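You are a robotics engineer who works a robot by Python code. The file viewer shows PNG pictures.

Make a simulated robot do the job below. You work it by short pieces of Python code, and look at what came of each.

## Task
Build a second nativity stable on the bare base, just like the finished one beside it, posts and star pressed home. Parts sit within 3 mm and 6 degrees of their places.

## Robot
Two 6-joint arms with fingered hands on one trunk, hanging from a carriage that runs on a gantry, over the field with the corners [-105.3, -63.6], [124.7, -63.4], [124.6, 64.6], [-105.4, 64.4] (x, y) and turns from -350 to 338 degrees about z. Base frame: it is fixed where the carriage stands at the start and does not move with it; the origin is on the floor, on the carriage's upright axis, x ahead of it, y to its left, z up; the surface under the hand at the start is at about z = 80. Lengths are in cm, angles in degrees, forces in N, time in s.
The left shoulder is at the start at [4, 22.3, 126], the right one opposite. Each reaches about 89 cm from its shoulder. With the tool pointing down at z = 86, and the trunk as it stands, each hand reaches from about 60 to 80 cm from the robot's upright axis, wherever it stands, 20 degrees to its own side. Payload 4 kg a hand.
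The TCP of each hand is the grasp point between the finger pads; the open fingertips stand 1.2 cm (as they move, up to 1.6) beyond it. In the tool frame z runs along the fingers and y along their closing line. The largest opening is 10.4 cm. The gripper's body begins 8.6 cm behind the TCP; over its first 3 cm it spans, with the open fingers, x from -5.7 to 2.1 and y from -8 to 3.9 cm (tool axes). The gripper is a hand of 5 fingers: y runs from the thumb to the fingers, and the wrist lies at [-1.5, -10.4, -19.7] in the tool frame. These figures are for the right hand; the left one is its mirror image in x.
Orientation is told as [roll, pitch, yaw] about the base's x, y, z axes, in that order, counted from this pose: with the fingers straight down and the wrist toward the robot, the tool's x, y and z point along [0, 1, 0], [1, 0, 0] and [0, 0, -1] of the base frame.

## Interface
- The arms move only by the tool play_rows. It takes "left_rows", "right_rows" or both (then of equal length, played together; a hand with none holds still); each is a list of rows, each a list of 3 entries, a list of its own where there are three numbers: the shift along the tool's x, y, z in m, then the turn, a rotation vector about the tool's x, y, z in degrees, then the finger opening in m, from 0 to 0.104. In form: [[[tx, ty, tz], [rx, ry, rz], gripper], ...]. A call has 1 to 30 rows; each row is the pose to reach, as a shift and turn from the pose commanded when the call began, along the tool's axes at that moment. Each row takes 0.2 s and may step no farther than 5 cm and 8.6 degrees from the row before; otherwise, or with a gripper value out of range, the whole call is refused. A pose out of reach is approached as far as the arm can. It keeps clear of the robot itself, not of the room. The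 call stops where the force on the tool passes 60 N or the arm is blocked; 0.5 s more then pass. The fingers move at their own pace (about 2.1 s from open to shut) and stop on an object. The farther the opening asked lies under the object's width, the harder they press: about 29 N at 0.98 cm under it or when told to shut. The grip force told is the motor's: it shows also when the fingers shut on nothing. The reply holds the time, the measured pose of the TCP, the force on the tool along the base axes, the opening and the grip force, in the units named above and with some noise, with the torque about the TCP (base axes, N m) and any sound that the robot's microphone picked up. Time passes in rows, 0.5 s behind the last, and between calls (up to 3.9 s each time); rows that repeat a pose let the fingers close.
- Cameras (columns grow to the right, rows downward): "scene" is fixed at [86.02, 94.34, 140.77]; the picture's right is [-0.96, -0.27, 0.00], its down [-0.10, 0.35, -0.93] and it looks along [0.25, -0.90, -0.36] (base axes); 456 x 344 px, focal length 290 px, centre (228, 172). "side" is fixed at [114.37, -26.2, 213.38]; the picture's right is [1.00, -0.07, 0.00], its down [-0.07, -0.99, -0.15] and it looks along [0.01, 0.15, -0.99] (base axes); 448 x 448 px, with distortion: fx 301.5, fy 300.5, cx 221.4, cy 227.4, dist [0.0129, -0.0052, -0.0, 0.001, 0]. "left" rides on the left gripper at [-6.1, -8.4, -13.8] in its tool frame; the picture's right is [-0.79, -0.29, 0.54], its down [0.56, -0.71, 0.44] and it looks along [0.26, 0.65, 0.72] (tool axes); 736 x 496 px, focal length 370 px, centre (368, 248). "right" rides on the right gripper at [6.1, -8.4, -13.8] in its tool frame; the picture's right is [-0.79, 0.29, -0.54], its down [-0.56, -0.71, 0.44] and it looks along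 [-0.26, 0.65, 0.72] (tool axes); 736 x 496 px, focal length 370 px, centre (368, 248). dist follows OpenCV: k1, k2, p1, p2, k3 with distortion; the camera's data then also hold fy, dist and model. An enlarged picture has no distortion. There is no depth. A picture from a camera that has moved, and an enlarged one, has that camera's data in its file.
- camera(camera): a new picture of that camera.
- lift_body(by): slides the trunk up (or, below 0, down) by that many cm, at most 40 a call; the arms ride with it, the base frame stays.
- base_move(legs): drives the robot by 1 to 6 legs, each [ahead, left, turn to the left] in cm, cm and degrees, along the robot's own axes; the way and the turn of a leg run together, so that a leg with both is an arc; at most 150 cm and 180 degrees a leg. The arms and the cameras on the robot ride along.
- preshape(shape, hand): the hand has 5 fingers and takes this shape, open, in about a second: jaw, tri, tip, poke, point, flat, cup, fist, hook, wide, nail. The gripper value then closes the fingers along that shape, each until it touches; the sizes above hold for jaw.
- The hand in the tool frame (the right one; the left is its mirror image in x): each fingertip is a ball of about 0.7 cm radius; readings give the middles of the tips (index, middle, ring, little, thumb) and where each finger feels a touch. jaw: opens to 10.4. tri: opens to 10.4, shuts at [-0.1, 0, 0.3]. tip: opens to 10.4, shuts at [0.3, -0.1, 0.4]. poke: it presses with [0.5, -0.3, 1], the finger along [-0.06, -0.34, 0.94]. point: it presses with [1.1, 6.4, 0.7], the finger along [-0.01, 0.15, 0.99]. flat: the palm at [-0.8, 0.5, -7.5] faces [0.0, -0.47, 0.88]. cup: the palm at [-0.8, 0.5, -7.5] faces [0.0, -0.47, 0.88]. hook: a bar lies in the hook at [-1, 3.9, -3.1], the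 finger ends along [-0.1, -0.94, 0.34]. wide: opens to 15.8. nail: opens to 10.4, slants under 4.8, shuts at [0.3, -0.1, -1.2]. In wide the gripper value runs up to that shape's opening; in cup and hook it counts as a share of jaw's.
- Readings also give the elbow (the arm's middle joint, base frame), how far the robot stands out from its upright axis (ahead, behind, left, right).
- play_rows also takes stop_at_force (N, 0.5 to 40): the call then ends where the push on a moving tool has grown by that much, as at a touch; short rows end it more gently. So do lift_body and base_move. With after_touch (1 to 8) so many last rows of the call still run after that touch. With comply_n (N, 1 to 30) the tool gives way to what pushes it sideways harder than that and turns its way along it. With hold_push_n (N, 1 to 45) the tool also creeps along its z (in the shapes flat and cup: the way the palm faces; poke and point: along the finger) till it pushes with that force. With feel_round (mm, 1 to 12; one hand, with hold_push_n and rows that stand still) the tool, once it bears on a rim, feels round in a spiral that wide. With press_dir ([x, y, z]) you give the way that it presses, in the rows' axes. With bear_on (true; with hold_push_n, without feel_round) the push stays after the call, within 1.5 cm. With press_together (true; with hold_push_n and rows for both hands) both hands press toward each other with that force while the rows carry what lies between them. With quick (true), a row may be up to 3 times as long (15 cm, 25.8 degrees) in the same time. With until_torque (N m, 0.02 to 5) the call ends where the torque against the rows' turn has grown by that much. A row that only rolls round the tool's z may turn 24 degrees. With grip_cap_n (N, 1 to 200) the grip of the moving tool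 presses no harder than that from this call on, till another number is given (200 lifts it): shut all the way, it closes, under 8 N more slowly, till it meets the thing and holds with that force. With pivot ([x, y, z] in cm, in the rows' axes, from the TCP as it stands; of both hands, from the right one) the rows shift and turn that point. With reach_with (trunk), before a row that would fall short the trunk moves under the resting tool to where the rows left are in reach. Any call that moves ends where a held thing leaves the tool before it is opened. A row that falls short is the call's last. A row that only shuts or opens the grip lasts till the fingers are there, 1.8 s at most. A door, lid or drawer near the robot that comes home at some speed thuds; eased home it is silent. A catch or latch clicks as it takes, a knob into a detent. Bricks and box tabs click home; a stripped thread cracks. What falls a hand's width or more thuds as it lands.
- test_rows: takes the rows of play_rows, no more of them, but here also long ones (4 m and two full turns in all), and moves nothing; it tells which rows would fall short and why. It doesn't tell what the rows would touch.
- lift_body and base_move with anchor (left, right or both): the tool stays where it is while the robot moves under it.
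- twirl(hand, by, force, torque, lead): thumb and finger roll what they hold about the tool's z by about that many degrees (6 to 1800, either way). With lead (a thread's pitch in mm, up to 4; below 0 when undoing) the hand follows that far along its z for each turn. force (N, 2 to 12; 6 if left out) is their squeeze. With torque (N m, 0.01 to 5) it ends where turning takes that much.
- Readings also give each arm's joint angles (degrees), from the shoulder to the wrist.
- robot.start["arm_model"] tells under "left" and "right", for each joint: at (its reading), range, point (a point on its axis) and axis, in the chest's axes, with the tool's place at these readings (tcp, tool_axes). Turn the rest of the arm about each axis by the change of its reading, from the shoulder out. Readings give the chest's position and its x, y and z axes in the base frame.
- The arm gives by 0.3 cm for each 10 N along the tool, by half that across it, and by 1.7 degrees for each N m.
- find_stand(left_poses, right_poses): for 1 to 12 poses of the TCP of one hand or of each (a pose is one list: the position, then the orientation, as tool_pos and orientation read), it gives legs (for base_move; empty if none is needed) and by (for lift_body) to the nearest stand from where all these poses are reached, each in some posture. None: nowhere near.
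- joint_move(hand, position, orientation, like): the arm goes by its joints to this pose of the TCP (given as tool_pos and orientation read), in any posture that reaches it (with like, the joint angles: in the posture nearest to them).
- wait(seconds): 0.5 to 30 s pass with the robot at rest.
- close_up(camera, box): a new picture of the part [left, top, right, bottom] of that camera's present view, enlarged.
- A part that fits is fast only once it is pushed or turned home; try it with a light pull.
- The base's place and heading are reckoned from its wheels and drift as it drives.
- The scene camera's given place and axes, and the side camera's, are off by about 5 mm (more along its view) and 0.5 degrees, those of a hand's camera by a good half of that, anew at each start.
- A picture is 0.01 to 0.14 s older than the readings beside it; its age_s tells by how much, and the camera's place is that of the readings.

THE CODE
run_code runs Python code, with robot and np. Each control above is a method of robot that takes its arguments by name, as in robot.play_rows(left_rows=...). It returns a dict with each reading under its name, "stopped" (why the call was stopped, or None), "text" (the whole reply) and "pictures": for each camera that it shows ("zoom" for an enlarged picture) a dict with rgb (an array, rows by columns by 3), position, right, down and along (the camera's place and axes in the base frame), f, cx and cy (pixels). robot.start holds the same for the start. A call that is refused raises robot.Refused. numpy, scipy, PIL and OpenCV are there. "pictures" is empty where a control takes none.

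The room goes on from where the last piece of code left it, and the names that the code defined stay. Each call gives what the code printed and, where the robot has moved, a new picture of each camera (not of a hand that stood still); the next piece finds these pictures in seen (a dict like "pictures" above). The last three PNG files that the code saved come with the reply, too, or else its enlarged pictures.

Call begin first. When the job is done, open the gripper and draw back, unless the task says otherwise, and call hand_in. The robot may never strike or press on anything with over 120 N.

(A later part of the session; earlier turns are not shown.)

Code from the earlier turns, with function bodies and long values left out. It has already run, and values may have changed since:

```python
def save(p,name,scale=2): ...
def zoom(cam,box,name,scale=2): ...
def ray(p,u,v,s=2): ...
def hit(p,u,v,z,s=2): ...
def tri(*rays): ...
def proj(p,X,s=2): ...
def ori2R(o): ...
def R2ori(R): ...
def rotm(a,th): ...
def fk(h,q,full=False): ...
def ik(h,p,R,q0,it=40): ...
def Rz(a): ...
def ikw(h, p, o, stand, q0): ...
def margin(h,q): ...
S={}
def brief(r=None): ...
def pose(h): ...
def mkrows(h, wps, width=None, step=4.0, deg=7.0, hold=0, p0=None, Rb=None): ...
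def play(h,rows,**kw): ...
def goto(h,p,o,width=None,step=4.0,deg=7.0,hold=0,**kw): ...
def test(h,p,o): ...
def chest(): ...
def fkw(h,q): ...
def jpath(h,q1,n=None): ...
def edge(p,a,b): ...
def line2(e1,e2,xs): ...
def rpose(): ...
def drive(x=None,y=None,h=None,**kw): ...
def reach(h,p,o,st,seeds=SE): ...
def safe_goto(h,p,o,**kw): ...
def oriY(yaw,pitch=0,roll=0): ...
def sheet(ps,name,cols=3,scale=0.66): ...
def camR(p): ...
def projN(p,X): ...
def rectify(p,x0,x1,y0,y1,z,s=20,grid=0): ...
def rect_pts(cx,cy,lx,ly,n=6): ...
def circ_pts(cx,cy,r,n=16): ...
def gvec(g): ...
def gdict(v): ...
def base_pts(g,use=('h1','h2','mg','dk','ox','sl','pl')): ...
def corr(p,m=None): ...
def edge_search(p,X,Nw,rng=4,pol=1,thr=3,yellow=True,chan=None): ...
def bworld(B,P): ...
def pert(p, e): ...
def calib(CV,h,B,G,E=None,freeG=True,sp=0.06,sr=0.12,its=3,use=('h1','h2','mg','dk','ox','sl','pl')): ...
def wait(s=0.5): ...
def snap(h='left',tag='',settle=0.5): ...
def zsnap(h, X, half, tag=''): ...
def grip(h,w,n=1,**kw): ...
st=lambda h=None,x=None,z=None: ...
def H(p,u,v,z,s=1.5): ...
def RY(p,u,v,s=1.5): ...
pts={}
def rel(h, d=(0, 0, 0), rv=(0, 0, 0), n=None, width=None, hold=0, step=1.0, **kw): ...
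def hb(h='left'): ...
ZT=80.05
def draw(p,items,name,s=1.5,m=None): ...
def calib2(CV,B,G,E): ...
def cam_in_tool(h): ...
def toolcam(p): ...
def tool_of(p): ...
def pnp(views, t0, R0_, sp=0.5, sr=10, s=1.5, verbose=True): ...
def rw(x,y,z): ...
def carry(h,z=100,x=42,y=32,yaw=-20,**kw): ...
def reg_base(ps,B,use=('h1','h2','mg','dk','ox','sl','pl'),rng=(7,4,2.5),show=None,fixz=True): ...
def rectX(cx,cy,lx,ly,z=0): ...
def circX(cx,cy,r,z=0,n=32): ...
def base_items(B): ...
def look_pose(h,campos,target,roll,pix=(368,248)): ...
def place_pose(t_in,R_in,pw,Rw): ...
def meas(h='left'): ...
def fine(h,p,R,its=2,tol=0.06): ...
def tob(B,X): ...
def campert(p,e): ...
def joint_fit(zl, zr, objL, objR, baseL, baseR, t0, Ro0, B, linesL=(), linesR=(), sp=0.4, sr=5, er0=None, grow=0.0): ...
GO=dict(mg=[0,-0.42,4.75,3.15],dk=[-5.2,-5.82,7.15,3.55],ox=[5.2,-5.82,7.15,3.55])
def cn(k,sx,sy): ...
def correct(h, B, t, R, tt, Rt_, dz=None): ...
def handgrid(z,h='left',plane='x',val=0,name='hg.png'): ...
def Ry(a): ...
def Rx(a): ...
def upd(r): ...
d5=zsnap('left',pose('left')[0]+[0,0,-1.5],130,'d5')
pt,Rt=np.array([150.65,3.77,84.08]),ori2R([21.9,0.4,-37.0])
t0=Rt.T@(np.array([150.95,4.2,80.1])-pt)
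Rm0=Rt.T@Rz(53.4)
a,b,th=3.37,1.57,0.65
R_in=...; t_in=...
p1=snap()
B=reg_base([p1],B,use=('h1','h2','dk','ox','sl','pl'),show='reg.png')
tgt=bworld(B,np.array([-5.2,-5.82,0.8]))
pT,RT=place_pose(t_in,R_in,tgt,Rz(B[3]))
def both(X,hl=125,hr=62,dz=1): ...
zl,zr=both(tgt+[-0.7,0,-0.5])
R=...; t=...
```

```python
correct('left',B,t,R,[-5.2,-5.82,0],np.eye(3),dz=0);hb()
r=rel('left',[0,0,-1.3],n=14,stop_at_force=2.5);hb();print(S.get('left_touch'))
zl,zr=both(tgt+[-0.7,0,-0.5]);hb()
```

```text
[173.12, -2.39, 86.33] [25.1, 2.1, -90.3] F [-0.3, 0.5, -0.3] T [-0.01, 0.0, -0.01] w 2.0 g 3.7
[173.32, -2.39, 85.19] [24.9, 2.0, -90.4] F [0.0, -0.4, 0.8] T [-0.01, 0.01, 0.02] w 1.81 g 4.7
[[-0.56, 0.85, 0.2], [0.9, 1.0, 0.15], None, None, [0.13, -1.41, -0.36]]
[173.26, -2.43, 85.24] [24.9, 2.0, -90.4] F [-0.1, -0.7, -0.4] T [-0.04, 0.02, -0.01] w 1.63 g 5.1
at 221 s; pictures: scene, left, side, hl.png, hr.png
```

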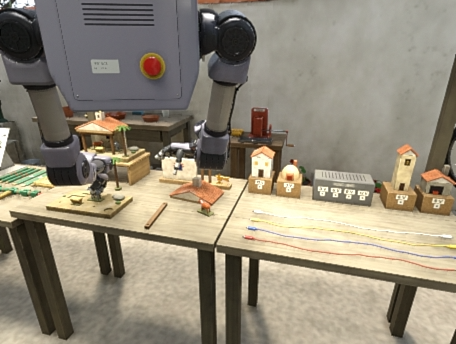

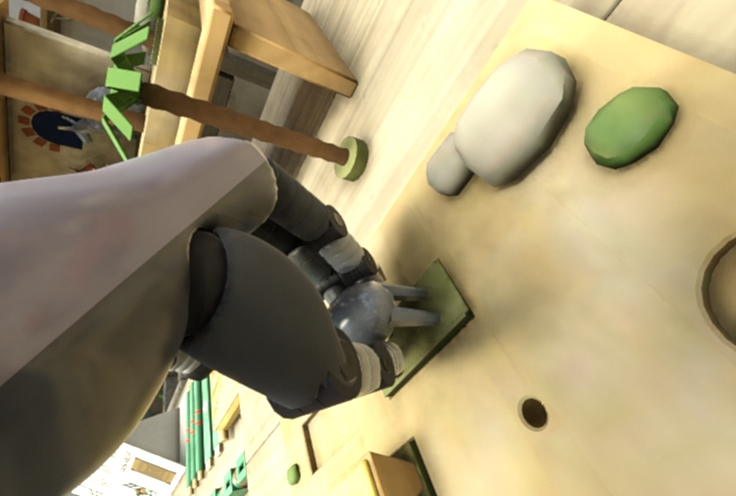

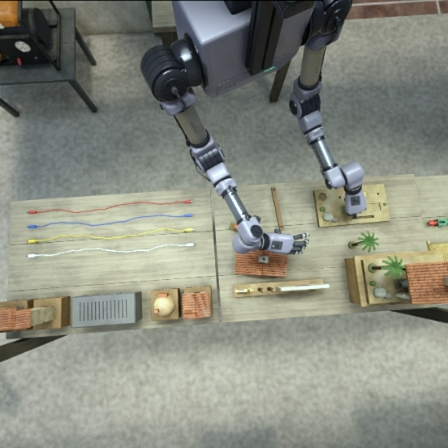

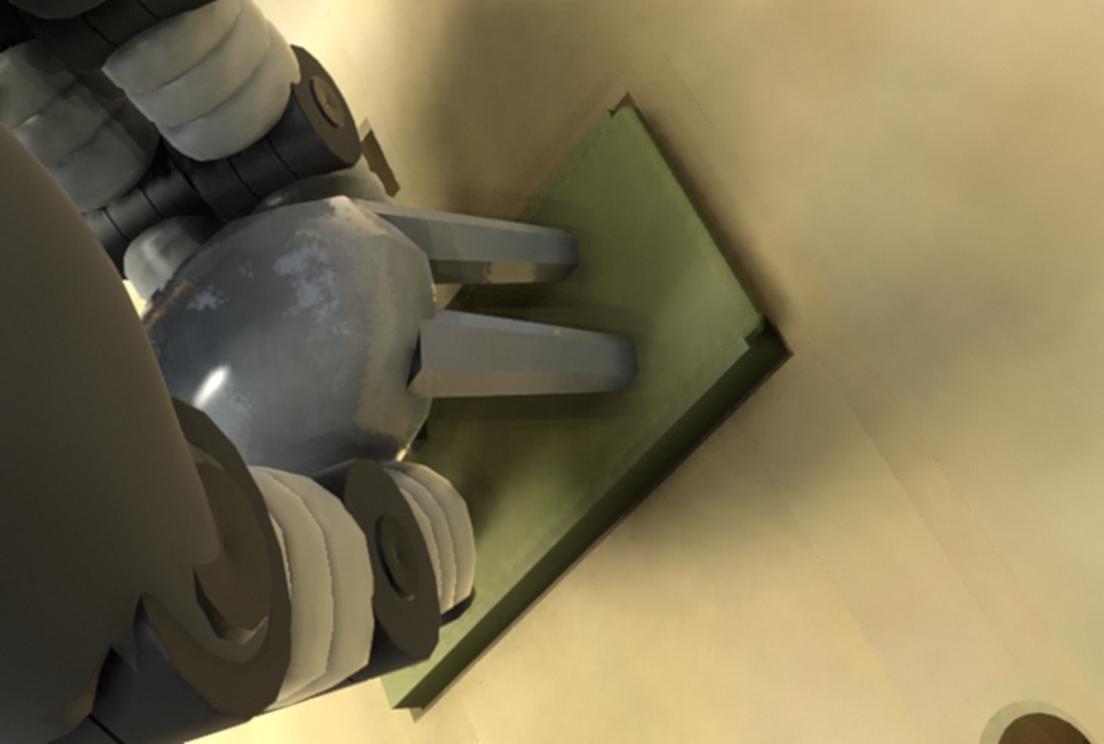

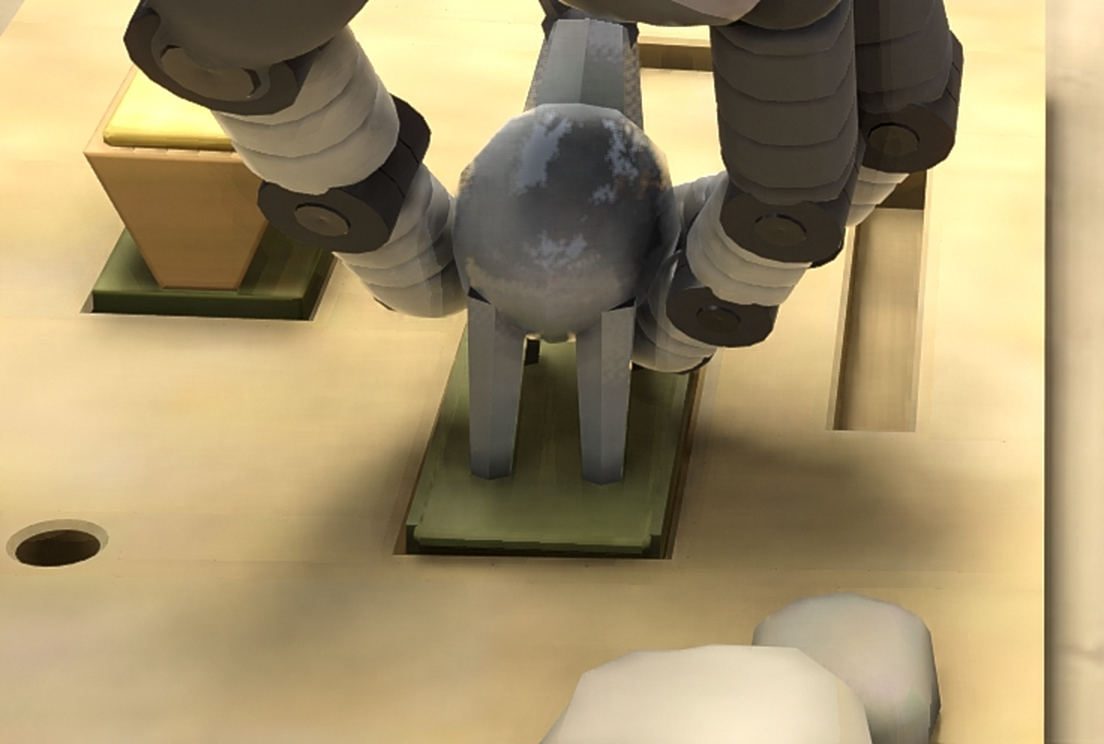

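```python
def open_slow(h,w,n=8):
    w0=S[h+'_width']/100
    return play(h,[[[0,0,0],[0,0,0],float(w0+(w-w0)*min(1,(i+1)/n))] for i in range(n+3)])
open_slow('left',0.056);hb()
snap('right',settle=0);zr0=zsnap('right',tgt,62,'hr0')
Rt=pose('left')[1]
rel('left',-Rt[:,2]*8,step=1)
safe_goto('left',[180,2,96],[0,0,-88])
zl,zr=both(tgt+[0,0,0]);hb()
```

```text
[173.26, -2.39, 85.23] [25.0, 2.0, -90.4] F [-0.4, 0.3, -0.1] T [0.0, -0.01, -0.02] w 5.52 g 0.1
[179.95, 2.14, 95.93] [0.3, -0.2, -87.7] F [-0.2, 0.6, 0.7] T [-0.02, 0.01, 0.01] w 5.57 g 0.1
at 229 s; pictures: scene, left, side, hr0.png, hl.png, hr.png
```

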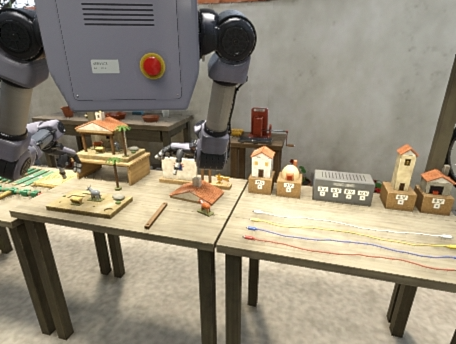

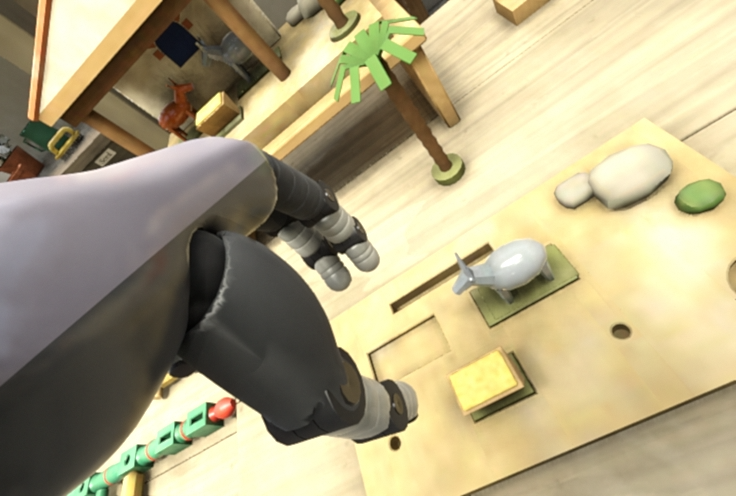

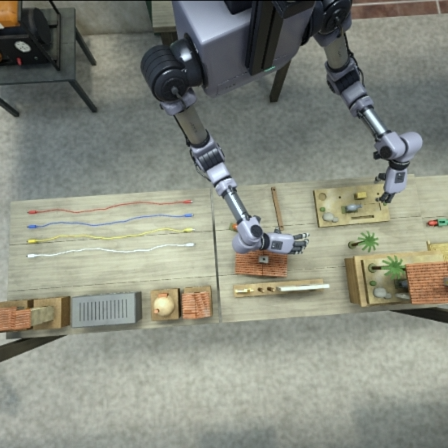

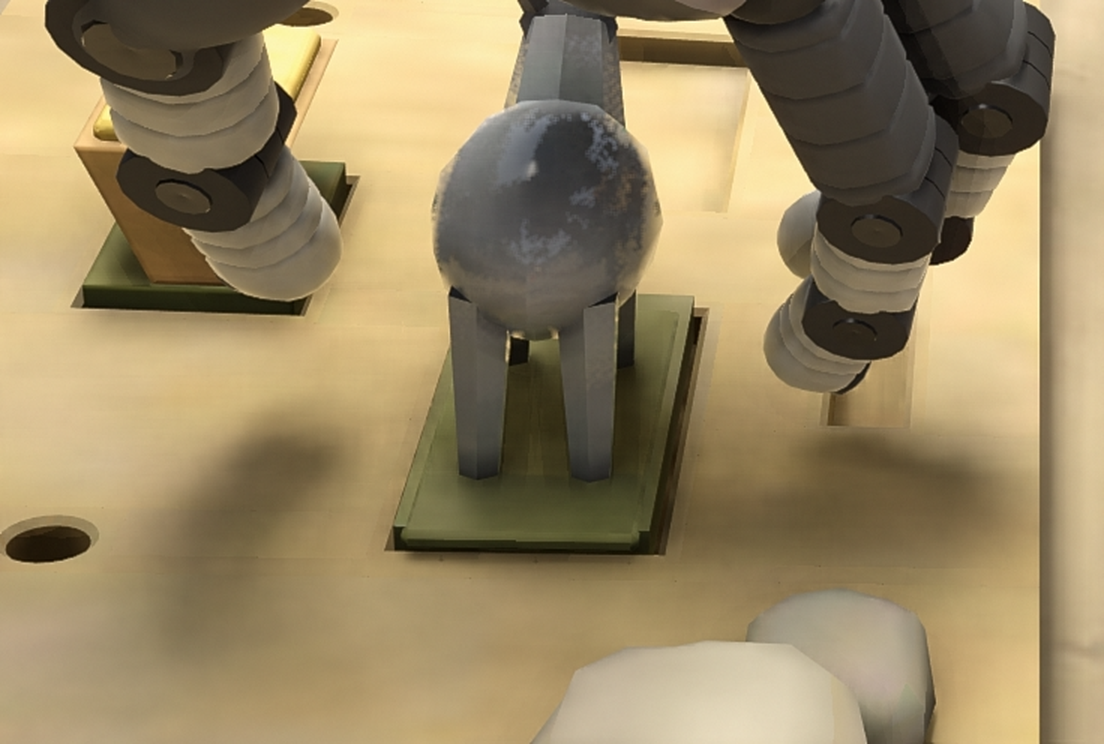

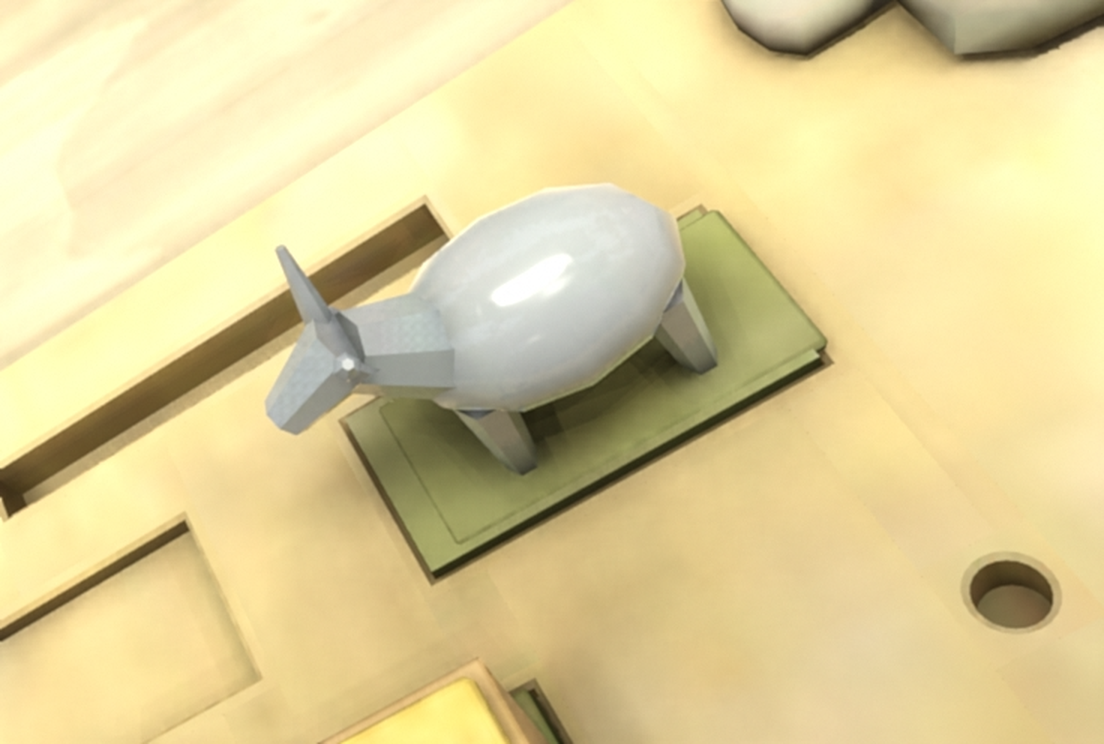

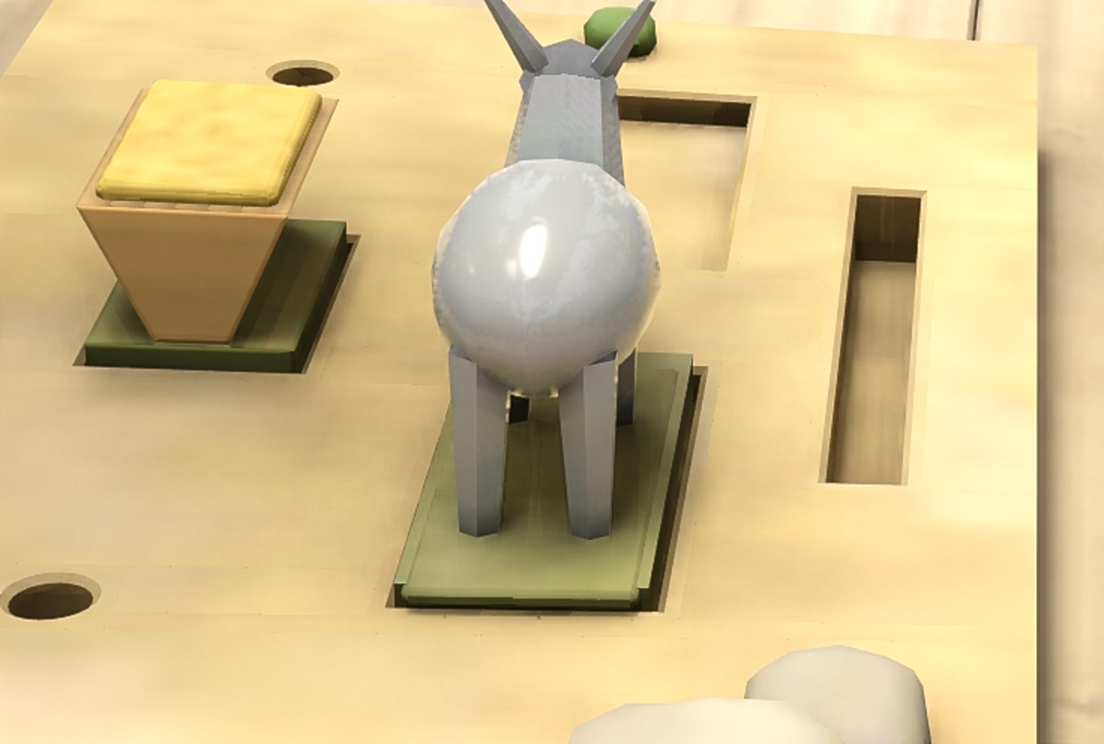

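```python
SE2=([-20,30,0,100,70,-80,-120],[0,20,0,70,90,-100,-140],[-30,50,0,90,100,-70,-120])
for x_ in (110,123.5):
  for hd in(-140,-155,-170,-185):
    for cz in(140,146,154):
        q=reach('left',[123,-6,84],[0,0,68],[x_,34.5,hd,cz],SE2);q2=reach('left',[123,-6,93],[0,0,68],[x_,34.5,hd,cz],SE2)
        if q is not None: print(x_,hd,cz,np.round(q),round(margin('left',q)),None if q2 is None else np.round(q2))
```

```text
110 -140 140 [ -24.   34.    0.  110.   55. -111. -138.] 4 [ -33.   59.    0.  127.   79.  -99. -121.]
110 -140 146 [ -19.   25.    0.   96.   44. -108. -149.] 7 [ -27.   40.    0.  116.   62. -110. -132.]
110 -140 154 [ -10.   18.    0.   73.   33.  -98. -160.] 12 [ -20.   27.    0.   98.   45. -109. -147.]
110 -155 140 [ -52.   58.    0.  115.   76.  -73. -127.] 14 None
110 -155 146 [ -40.   41.    0.  102.   64.  -85. -137.] 26 [ -64.   77.    0.  121.   85.  -56. -123.]
110 -155 154 [ -28.   28.    0.   80.   53.  -85. -150.] 22 [ -42.   43.    0.  104.   66.  -84. -135.]
110 -170 146 [ -60.   47.    0.  103.   77.  -60. -135.] 6 None
110 -170 154 [ -43.   33.    0.   82.   68.  -68. -147.] 23 [ -62.   50.    0.  105.   78.  -58. -134.]
110 -185 154 [ -54.   31.    0.   78.   82.  -55. -153.] 12 None
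123.5 -140 154 [   6.    7.    0.   61.   22. -101. -157.] 14 None
123.5 -155 140 [ -24.   34.    0.  111.   62. -105. -123.] 10 [ -32.   58.    0.  127.   83.  -92. -108.]
123.5 -155 146 [ -19.   26.    0.   97.   52. -104. -133.] 11 [ -26.   40.    0.  117.   68. -103. -117.]
123.5 -155 154 [ -10.   19.    0.   75.   42.  -96. -146.] 19 [ -20.   27.    0.  100.   53. -104. -132.]
123.5 -170 140 [ -52.   59.    0.  116.   81.  -66. -116.] 14 None
123.5 -170 146 [ -40.   42.    0.  103.   71.  -78. -125.] 26 [ -62.   76.    0.  121.   90.  -49. -113.]
123.5 -170 154 [ -28.   29.    0.   82.   61.  -81. -138.] 34 [ -42.   44.    0.  105.   72.  -77. -123.]
123.5 -185 146 [ -60.   49.    0.  103.   85.  -53. -126.] 6 None
123.5 -185 154 [ -43.   34.    0.   83.   77.  -63. -137.] 23 [ -62.   51.    0.  106.   86.  -51. -125.]
at 229 s; pictures: none, as the robot has not moved
```

```python
carry('left',z=100)
upd(robot.lift_body(by=7))
drive(h=-165)
zs=[]
for i,(p,o) in enumerate([([112,-8,100],[0,0,-205]),([121,-7,94],[0,0,-240]),([122,-6,92],[0,0,-292])]):
    if safe_goto('left',p,o,width=0.06):
        print(S['left_tool_pos'],S['left_orientation'],S['left_joint angles'])
        if i: snap();zs.append(zsnap('left',[123,-6,82],130,'o%d'%i))
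```

```text
drive -> [ 123.45   34.56 -165.09] None
[112.08, -7.88, 99.91] [0.1, 0.1, 155.0] [-56.1, 58.8, 0.0, 121.3, 48.2, -19.8, -18.5]
[120.88, -6.84, 94.03] [0.2, -0.4, 120.2] [-51.6, 57.5, 0.0, 109.3, 93.7, -38.6, -91.6]
[122.02, -5.93, 91.96] [0.1, -0.1, 68.0] [-33.0, 38.8, 0.0, 104.4, 66.8, -88.1, -124.2]
at 243 s; pictures: scene, right, left, side, o1.png, o2.png
```

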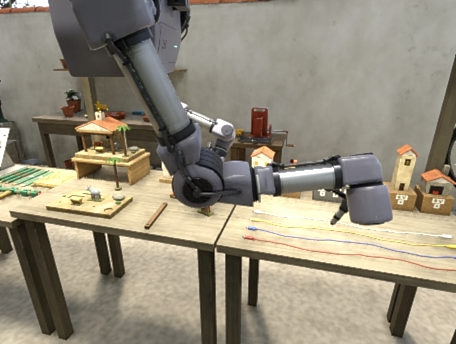

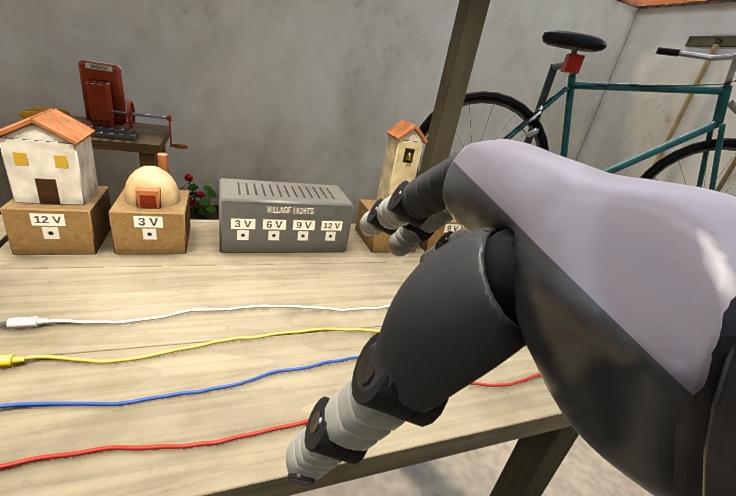

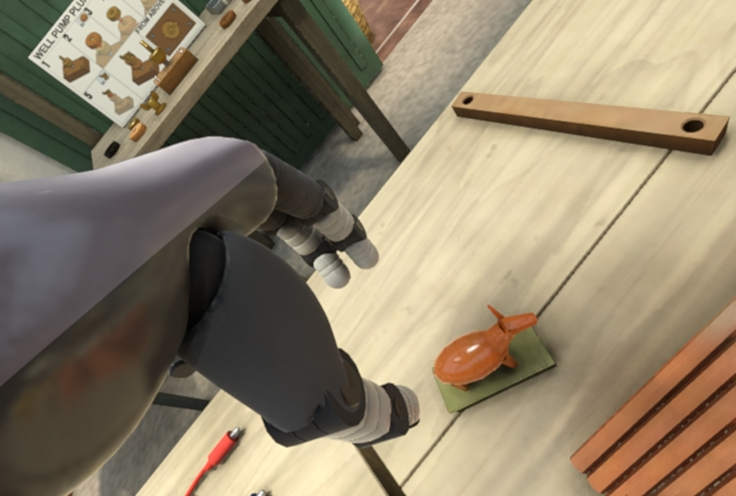

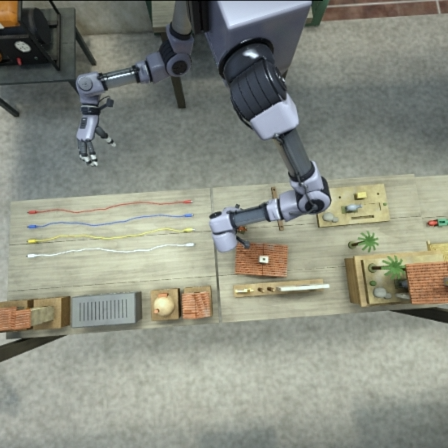

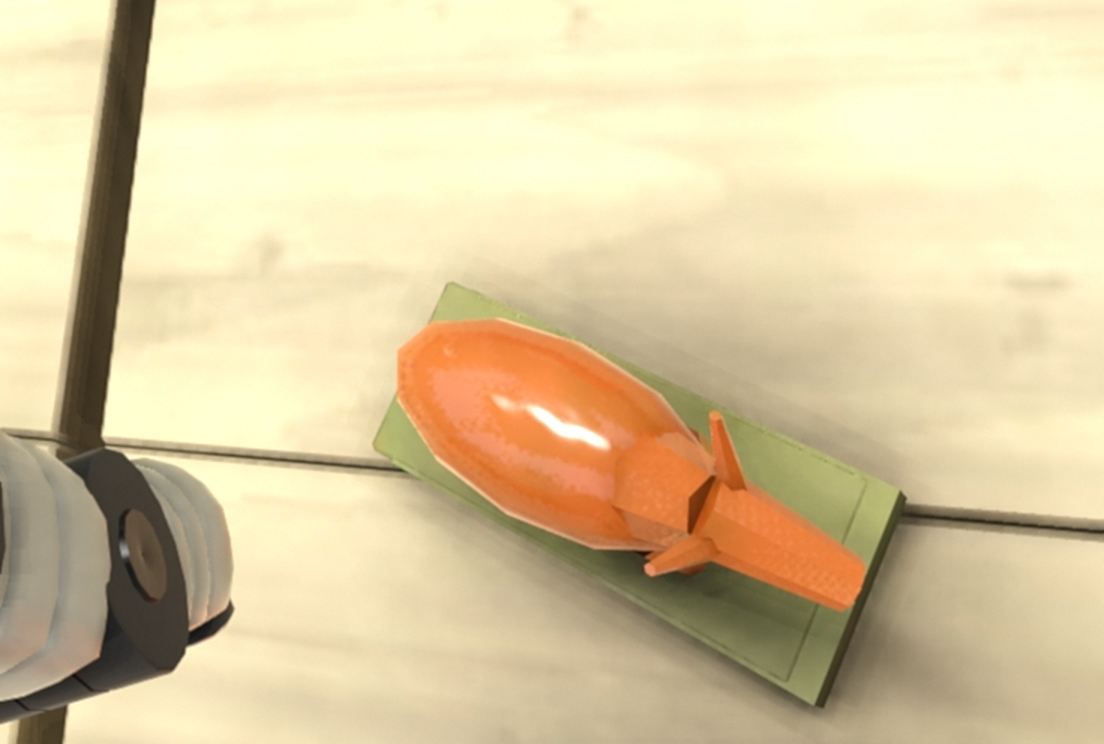

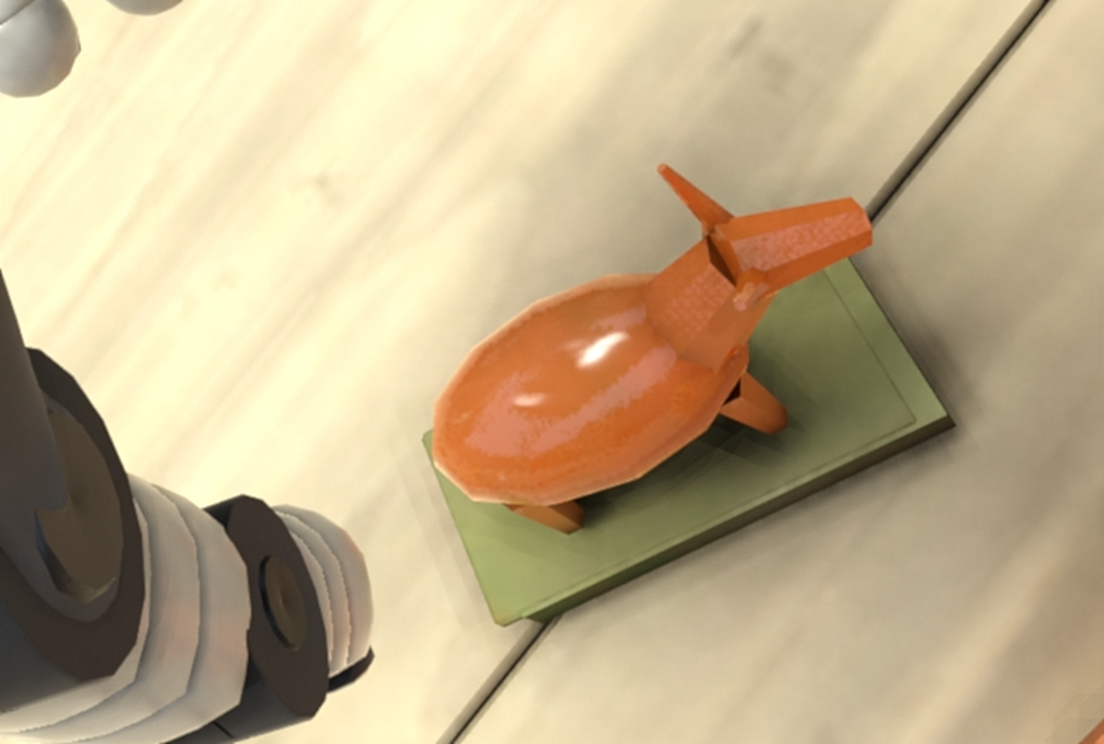

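```python
o1,o2=zs
for k,a_,b_ in [('FRt',(816,706),(948,414)),('FRb',(824,708),(956,426)),('RRt',(373,443),(499,626)),('RLt',(451,281),(423,436)),('body',(548,437),(590,390)),('earL',(716,415),(662,168)),('earR',(650,569),(742,300))]:
    x,e=tri(RY(o1,*a_),RY(o2,*b_));pts[k]=x;print(k,x,e)
zt=ZT+0.65
C=[H(o1,*uv,zt) for uv in[(900,490),(816,706),(373,443),(451,281)]];print(C,np.mean(C,0));d=C[0]+C[1]-C[2]-C[3];print(np.degrees(np.arctan2(d[1],d[0])),np.linalg.norm(d)/2,np.linalg.norm(C[0]-C[1]))
print(H(o2,948,414,zt),H(o2,499,626,zt),H(o2,423,436,zt))
```

```text
FRt [126.17 -10.05  80.32] [0.0, 0.0]
FRb [126.15 -10.03  79.53] [0.0, 0.0]
RRt [119.38  -7.    80.12] [0.02, 0.02]
RLt [120.68  -4.17  80.25] [0.0, 0.0]
body [123.3   -7.15  83.33] [0.03, 0.03]
earL [126.17  -7.2   86.1 ] [0.0, 0.0]
earR [125.43  -9.06  86.27] [0.02, 0.02]
[array([127.47,  -7.12,  80.7 ]), array([126.23, -10.06,  80.7 ]), array([119.6 ,  -7.07,  80.7 ]), array([120.85,  -4.29,  80.7 ])] [123.54  -7.13  80.7 ]
-23.716046544897022 7.237841398469218 3.1894805601219463
[126.15 -10.14  80.7 ] [119.52  -7.23  80.7 ] [120.75  -4.39  80.7 ]
at 243 s; pictures: none, as the robot has not moved
```

```python
body=np.array([123.3,-7.17,83.8]);Rg=ori2R([0,0,66.3]);pg=body+[0,0,0.2]
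safe_goto('left',pg+[0,0,5],Rg,width=0.055)
goto('left',pg,Rg,step=0.5,stop_at_force=3);fine('left',pg,Rg,its=1);hb();print(S.get('left_touch'),S['left_elbow'])
o3=zsnap('left',body+[0,0,-1.5],135,'o3')
```

```text
fine err [-0.01  0.01 -0.04] [ 0.25  0.17 -0.34]
[123.28, -7.2, 84.04] [-0.2, 0.1, 66.6] F [-0.8, 1.2, 0.4] T [-0.01, -0.01, -0.03] w 5.52 g 0.1
None [138.36, -1.27, 123.42]
at 248 s; pictures: scene, left, side, o3.png
```

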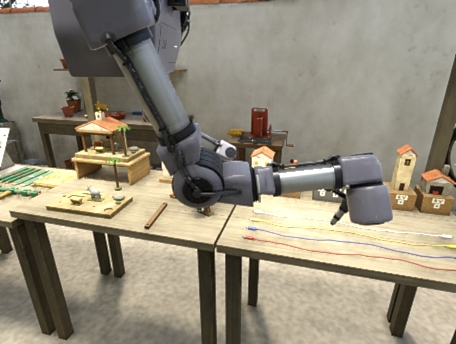

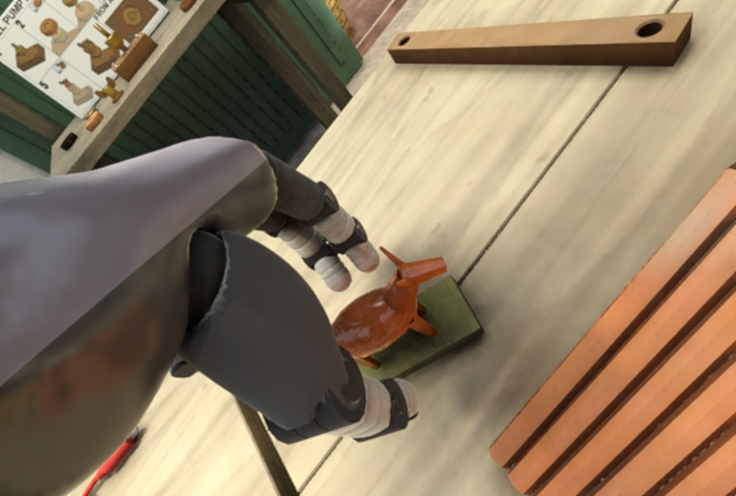

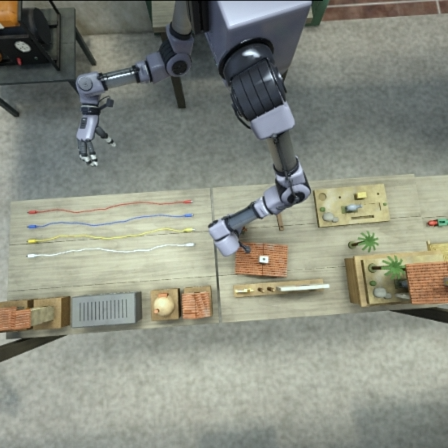

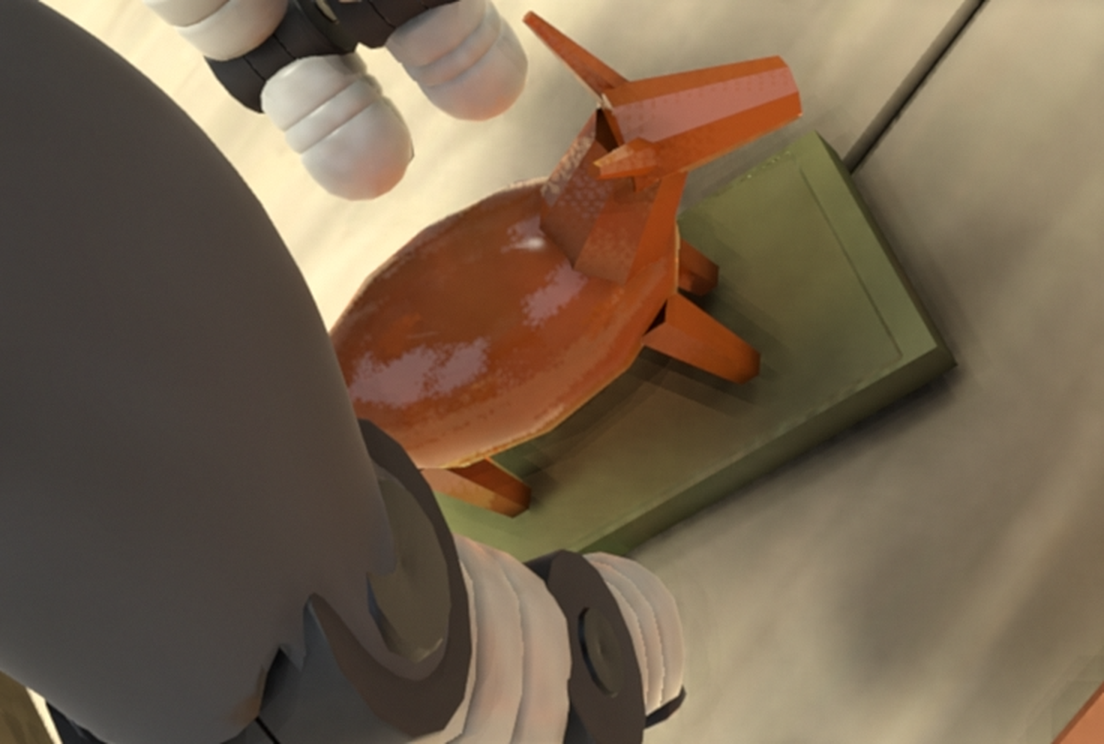

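```python
for k,a_,b_,c_ in [('FRt',(816,706),(948,414),(938,347)),('FRb',(824,708),(956,426),(957,365)),('body',(548,437),(590,390),(503,322)),('earL',(716,415),(662,168),(528,16)),('earR',(650,569),(742,300),(600,168))]:
    print(k,*tri(RY(o1,*a_),RY(o2,*b_),RY(o3,*c_)),tri(RY(o1,*a_),RY(o3,*c_))[0],tri(RY(o2,*b_),RY(o3,*c_))[0])
print(H(o3,938,347,zt),H(o3,814,130,zt),H(o3,503,322,83.7))
```

```text
FRt [126.23 -10.09  80.88] [0.04, 0.13, 0.1] [126.29 -10.07  81.04] [126.17 -10.37  81.68]
FRb [126.21 -10.07  80.14] [0.04, 0.14, 0.11] [126.27 -10.06  80.31] [126.16 -10.37  81.  ]
body [123.43  -7.24  83.75] [0.02, 0.14, 0.12] [123.53  -7.27  83.89] [123.44  -7.31  83.88]
earL [126.23  -7.32  86.57] [0.05, 0.13, 0.09] [126.29  -7.3   86.65] [126.19  -7.6   86.97]
earR [125.5   -9.11  86.6 ] [0.03, 0.1, 0.08] [125.54  -9.09  86.67] [125.49  -9.27  86.87]
[126.3   -9.93  80.7 ] [127.57  -6.94  80.7 ] [123.53  -7.14  83.7 ]
at 248 s; pictures: none, as the robot has not moved
```

```python
rel('left',[0.12,0.02,0.03])
r=grip('left',0.0,9,grip_cap_n=5);hb();print(S.get('left_touch'),S['left_fingertips'])
pg0=pose('left')
rel('left',[0,0,3],step=0.6);hb();print(S.get('left_touch'))
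snap();o5=zsnap('left',pose('left')[0]+[0,0,-1.8],135,'o5')
```

```text
[123.39, -7.3, 83.91] [-0.2, 0.1, 66.6] F [-0.5, 0.1, -0.2] T [-0.01, -0.01, 0.0] w 1.85 g 5.6
[[-0.45, 0.99, 0.29], [0.98, 1.04, 0.37], None, None, [0.11, -1.5, 0.23]] [[-0.77, 1.55, 0.38], [0.99, 1.64, 0.41], [2.66, -0.57, -6.43], [4.34, -0.71, -6.9], [0.02, -2.0, 0.33]]
[123.46, -7.25, 87.11] [-0.3, 0.1, 66.6] F [0.0, -0.5, -0.9] T [0.0, 0.04, 0.0] w 1.85 g 5.1
[[-0.46, 1.05, 0.32], [0.84, 0.97, 0.43], None, None, [0.08, -1.48, 0.19]]
at 253 s; pictures: scene, left, side, o5.png
```

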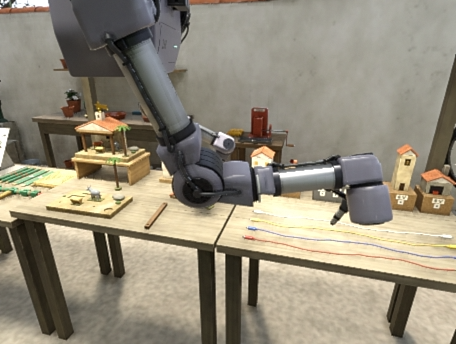

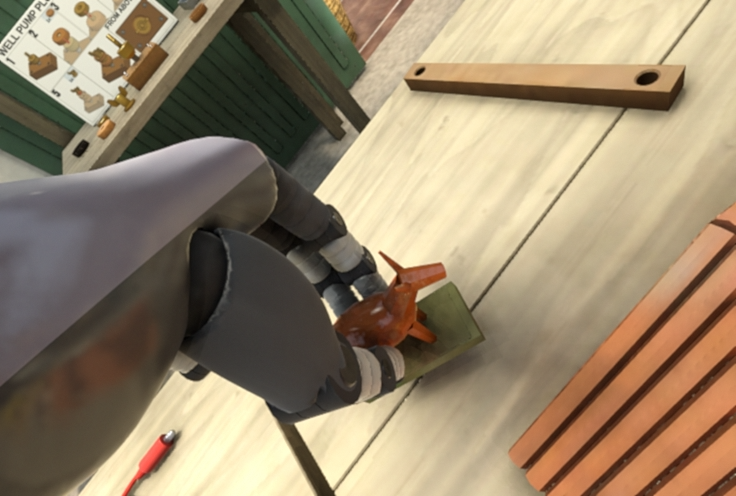

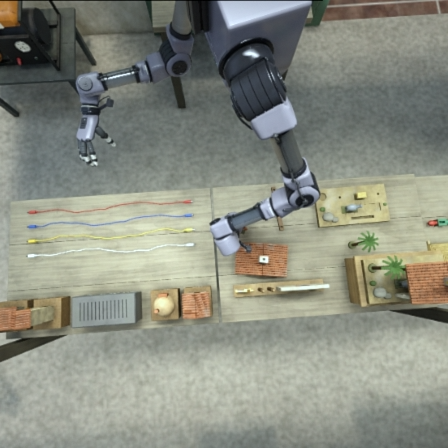

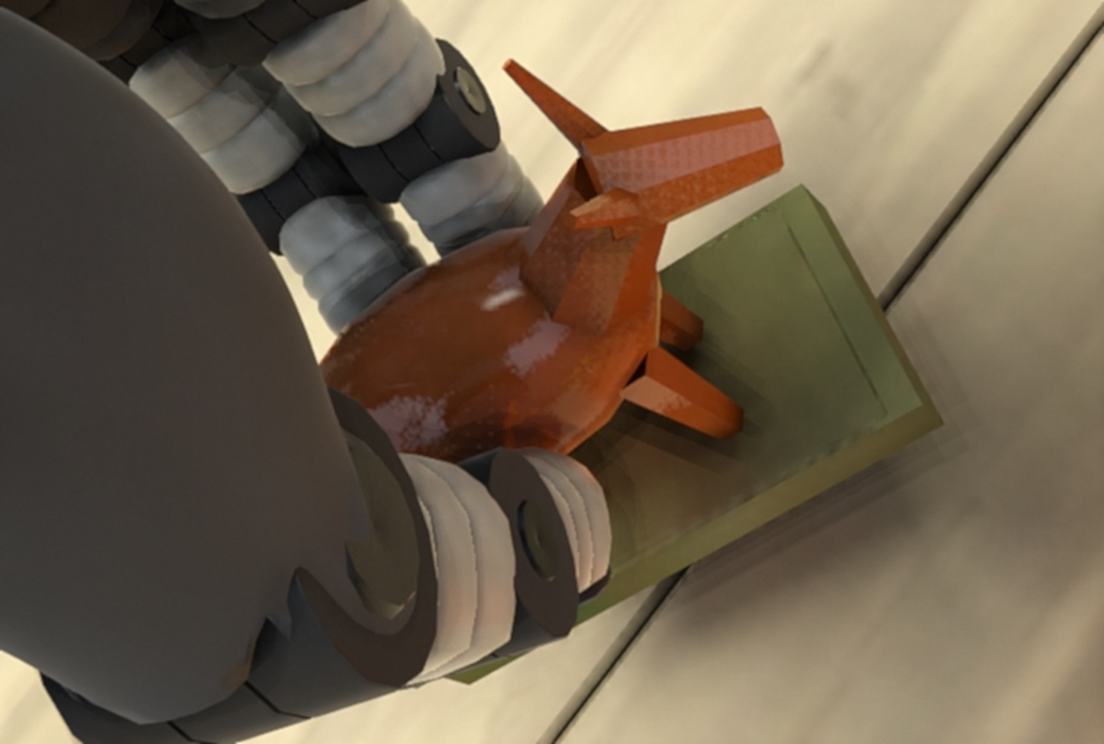

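```python
pt,Rt=np.array([123.42,-7.25,84.03]),ori2R([-0.2,0.1,66.6])
FR,FL=H(o3,938,347,zt),H(o3,814,130,zt);cw=(FR+FL)/2-3.37*np.array([np.cos(np.radians(-23.7)),np.sin(np.radians(-23.7)),0]);cw[2]=ZT
t0=Rt.T@(cw-pt);Rm0=Rt.T@Rz(-23.7)
t_in,R_in=pnp([(toolcam(o5),[((a,-b,0),(943,423)),((a,-b,th),(924,402)),((a,b,th),(802,183)),((a,b,0),(826,205)),((-a,-b,0),(470,684))],[])],t0,Rm0,sp=0.15,sr=4)
print(t_in)
ok=safe_goto('left',[122,-6,94],[0,0,-292],step=1.5) and safe_goto('left',[119,-7,97],[0,0,-240],deg=4) and safe_goto('left',[108,-8,101],[0,0,-205],deg=4,step=2) and carry('left',z=104,step=2,deg=4)
hb()
if ok:
    drive(h=-68);upd(robot.lift_body(by=-7));hb()
    tgt=bworld(B,np.array([5.2,-5.82,0.8]))
    pT,RT=place_pose(t_in,R_in,tgt,Rz(B[3]+180));print(pT,R2ori(RT))
    safe_goto('left',pT+[0,0,11],RT,step=2,deg=4);p1=snap();hb()
    B=reg_base([p1],B,use=('h1','h2','ox','sl','pl'),show='reg.png')
```

```text
res px [-0.2 -3.3 -0.4  1.6  1.9  2.6 -2.1  0.2  0.7 -1.6] 
 dx [-0.04 -0.53 -0.22  1.06 -0.41 -0.05] sd [0.02 0.04 0.06 0.86 0.72 0.32]
[-0.35 -0.2   3.76]
[91.22, -7.0, 103.74] [-0.2, 0.2, 174.6] F [1.3, -0.9, -0.4] T [0.0, 0.02, 0.0] w 1.86 g 5.1
drive -> [123.45  34.56 -64.99] None
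[170.17, 10.03, 96.92] [-0.2, 0.1, -85.3] F [0.9, 0.0, -0.5] T [-0.01, 0.02, -0.01] w 1.84 g 5.1
[184.47  -2.26  86.44] [  0.21  -0.96 -88.41]
[184.26, -2.2, 97.1] [0.3, -1.1, -88.7] F [0.5, -0.7, -0.9] T [-0.04, -0.02, -0.01] w 1.84 g 5.0
base [178.78   3.68  81.87   1.53] n 47 med 0.04
at 271 s; pictures: scene, right, left, side, reg.png
```

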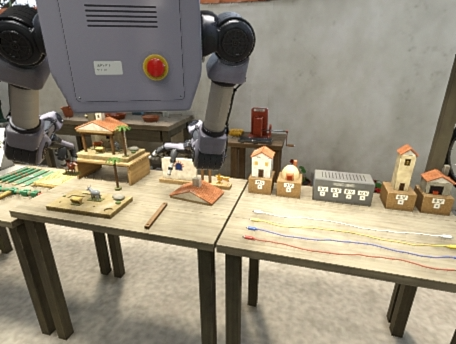

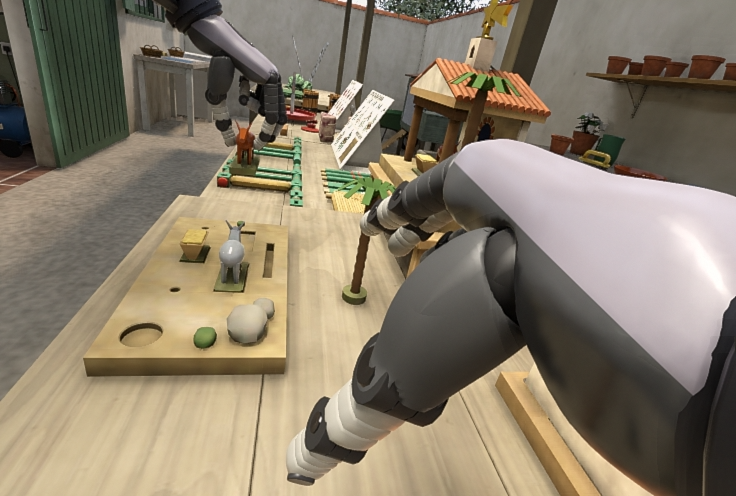

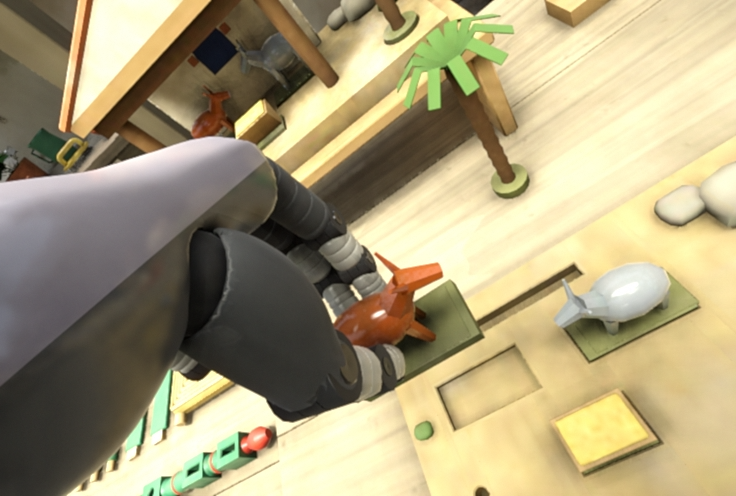

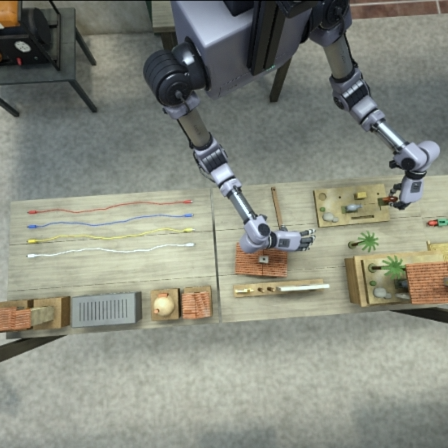

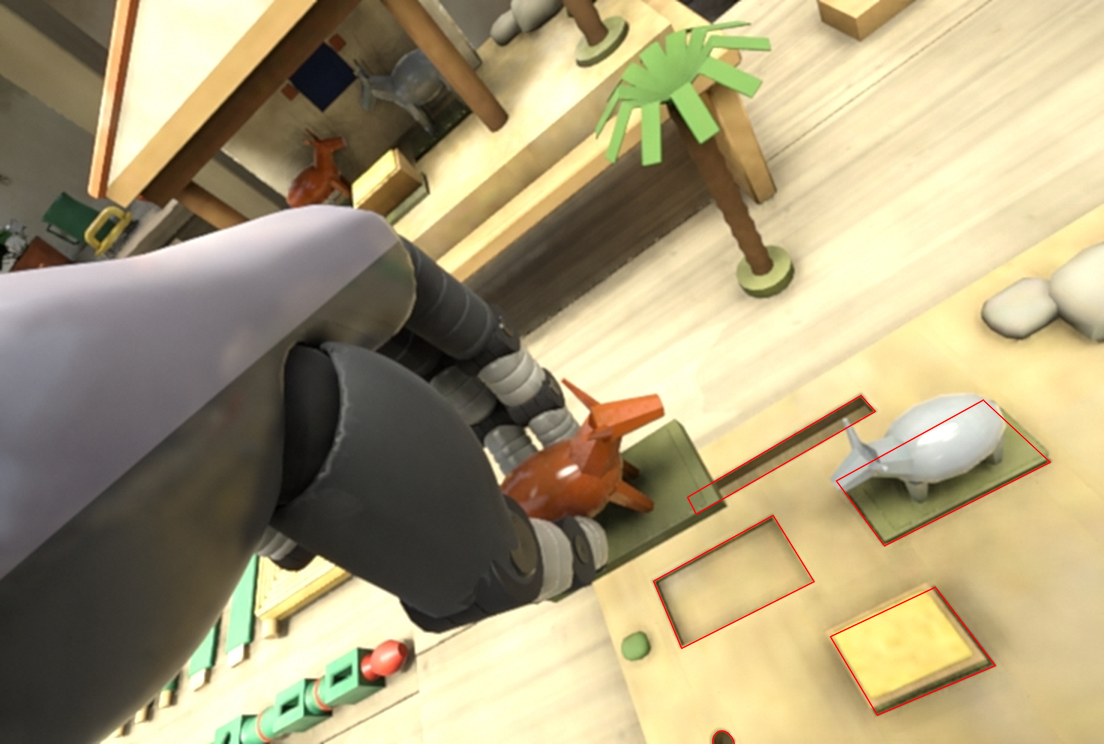

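```python
pR,RR=look_pose('right',np.array([132,-17,110.]),[180,0,86],0,pix=(200,220));print(pR,R2ori(RR))
safe_goto('right',pR,RR);hb('right')
B[3]=1.4;B[:2]=[178.82,3.62]
tgt=bworld(B,np.array([5.2,-5.82,0.8]))
pT,RT=place_pose(t_in,R_in,tgt,Rz(B[3]+180))
goto('left',pT+[0,0,2],RT,step=2);goto('left',pT,RT,step=0.7,stop_at_force=3);fine('left',pT,RT,its=1);hb()
zl,zr=both(tgt+[-0.7,0,-0.5],hl=135)
```

```text
[145.42 -19.28  99.41] [ 29.54 -22.41 -16.44]
[145.51, -19.31, 99.46] [29.8, -22.3, -16.1] F [-0.5, -0.7, 0.5] T [0.03, 0.02, 0.0] w 10.37 g 0.0
fine err [-0.01  0.06 -0.  ] [ 0.   -0.12 -0.02]
[184.57, -2.21, 86.4] [0.1, -1.0, -88.3] F [0.7, 0.1, 0.1] T [0.0, -0.02, 0.02] w 1.93 g 5.0
at 277 s; pictures: scene, right, left, side, hl.png, hr.png
```

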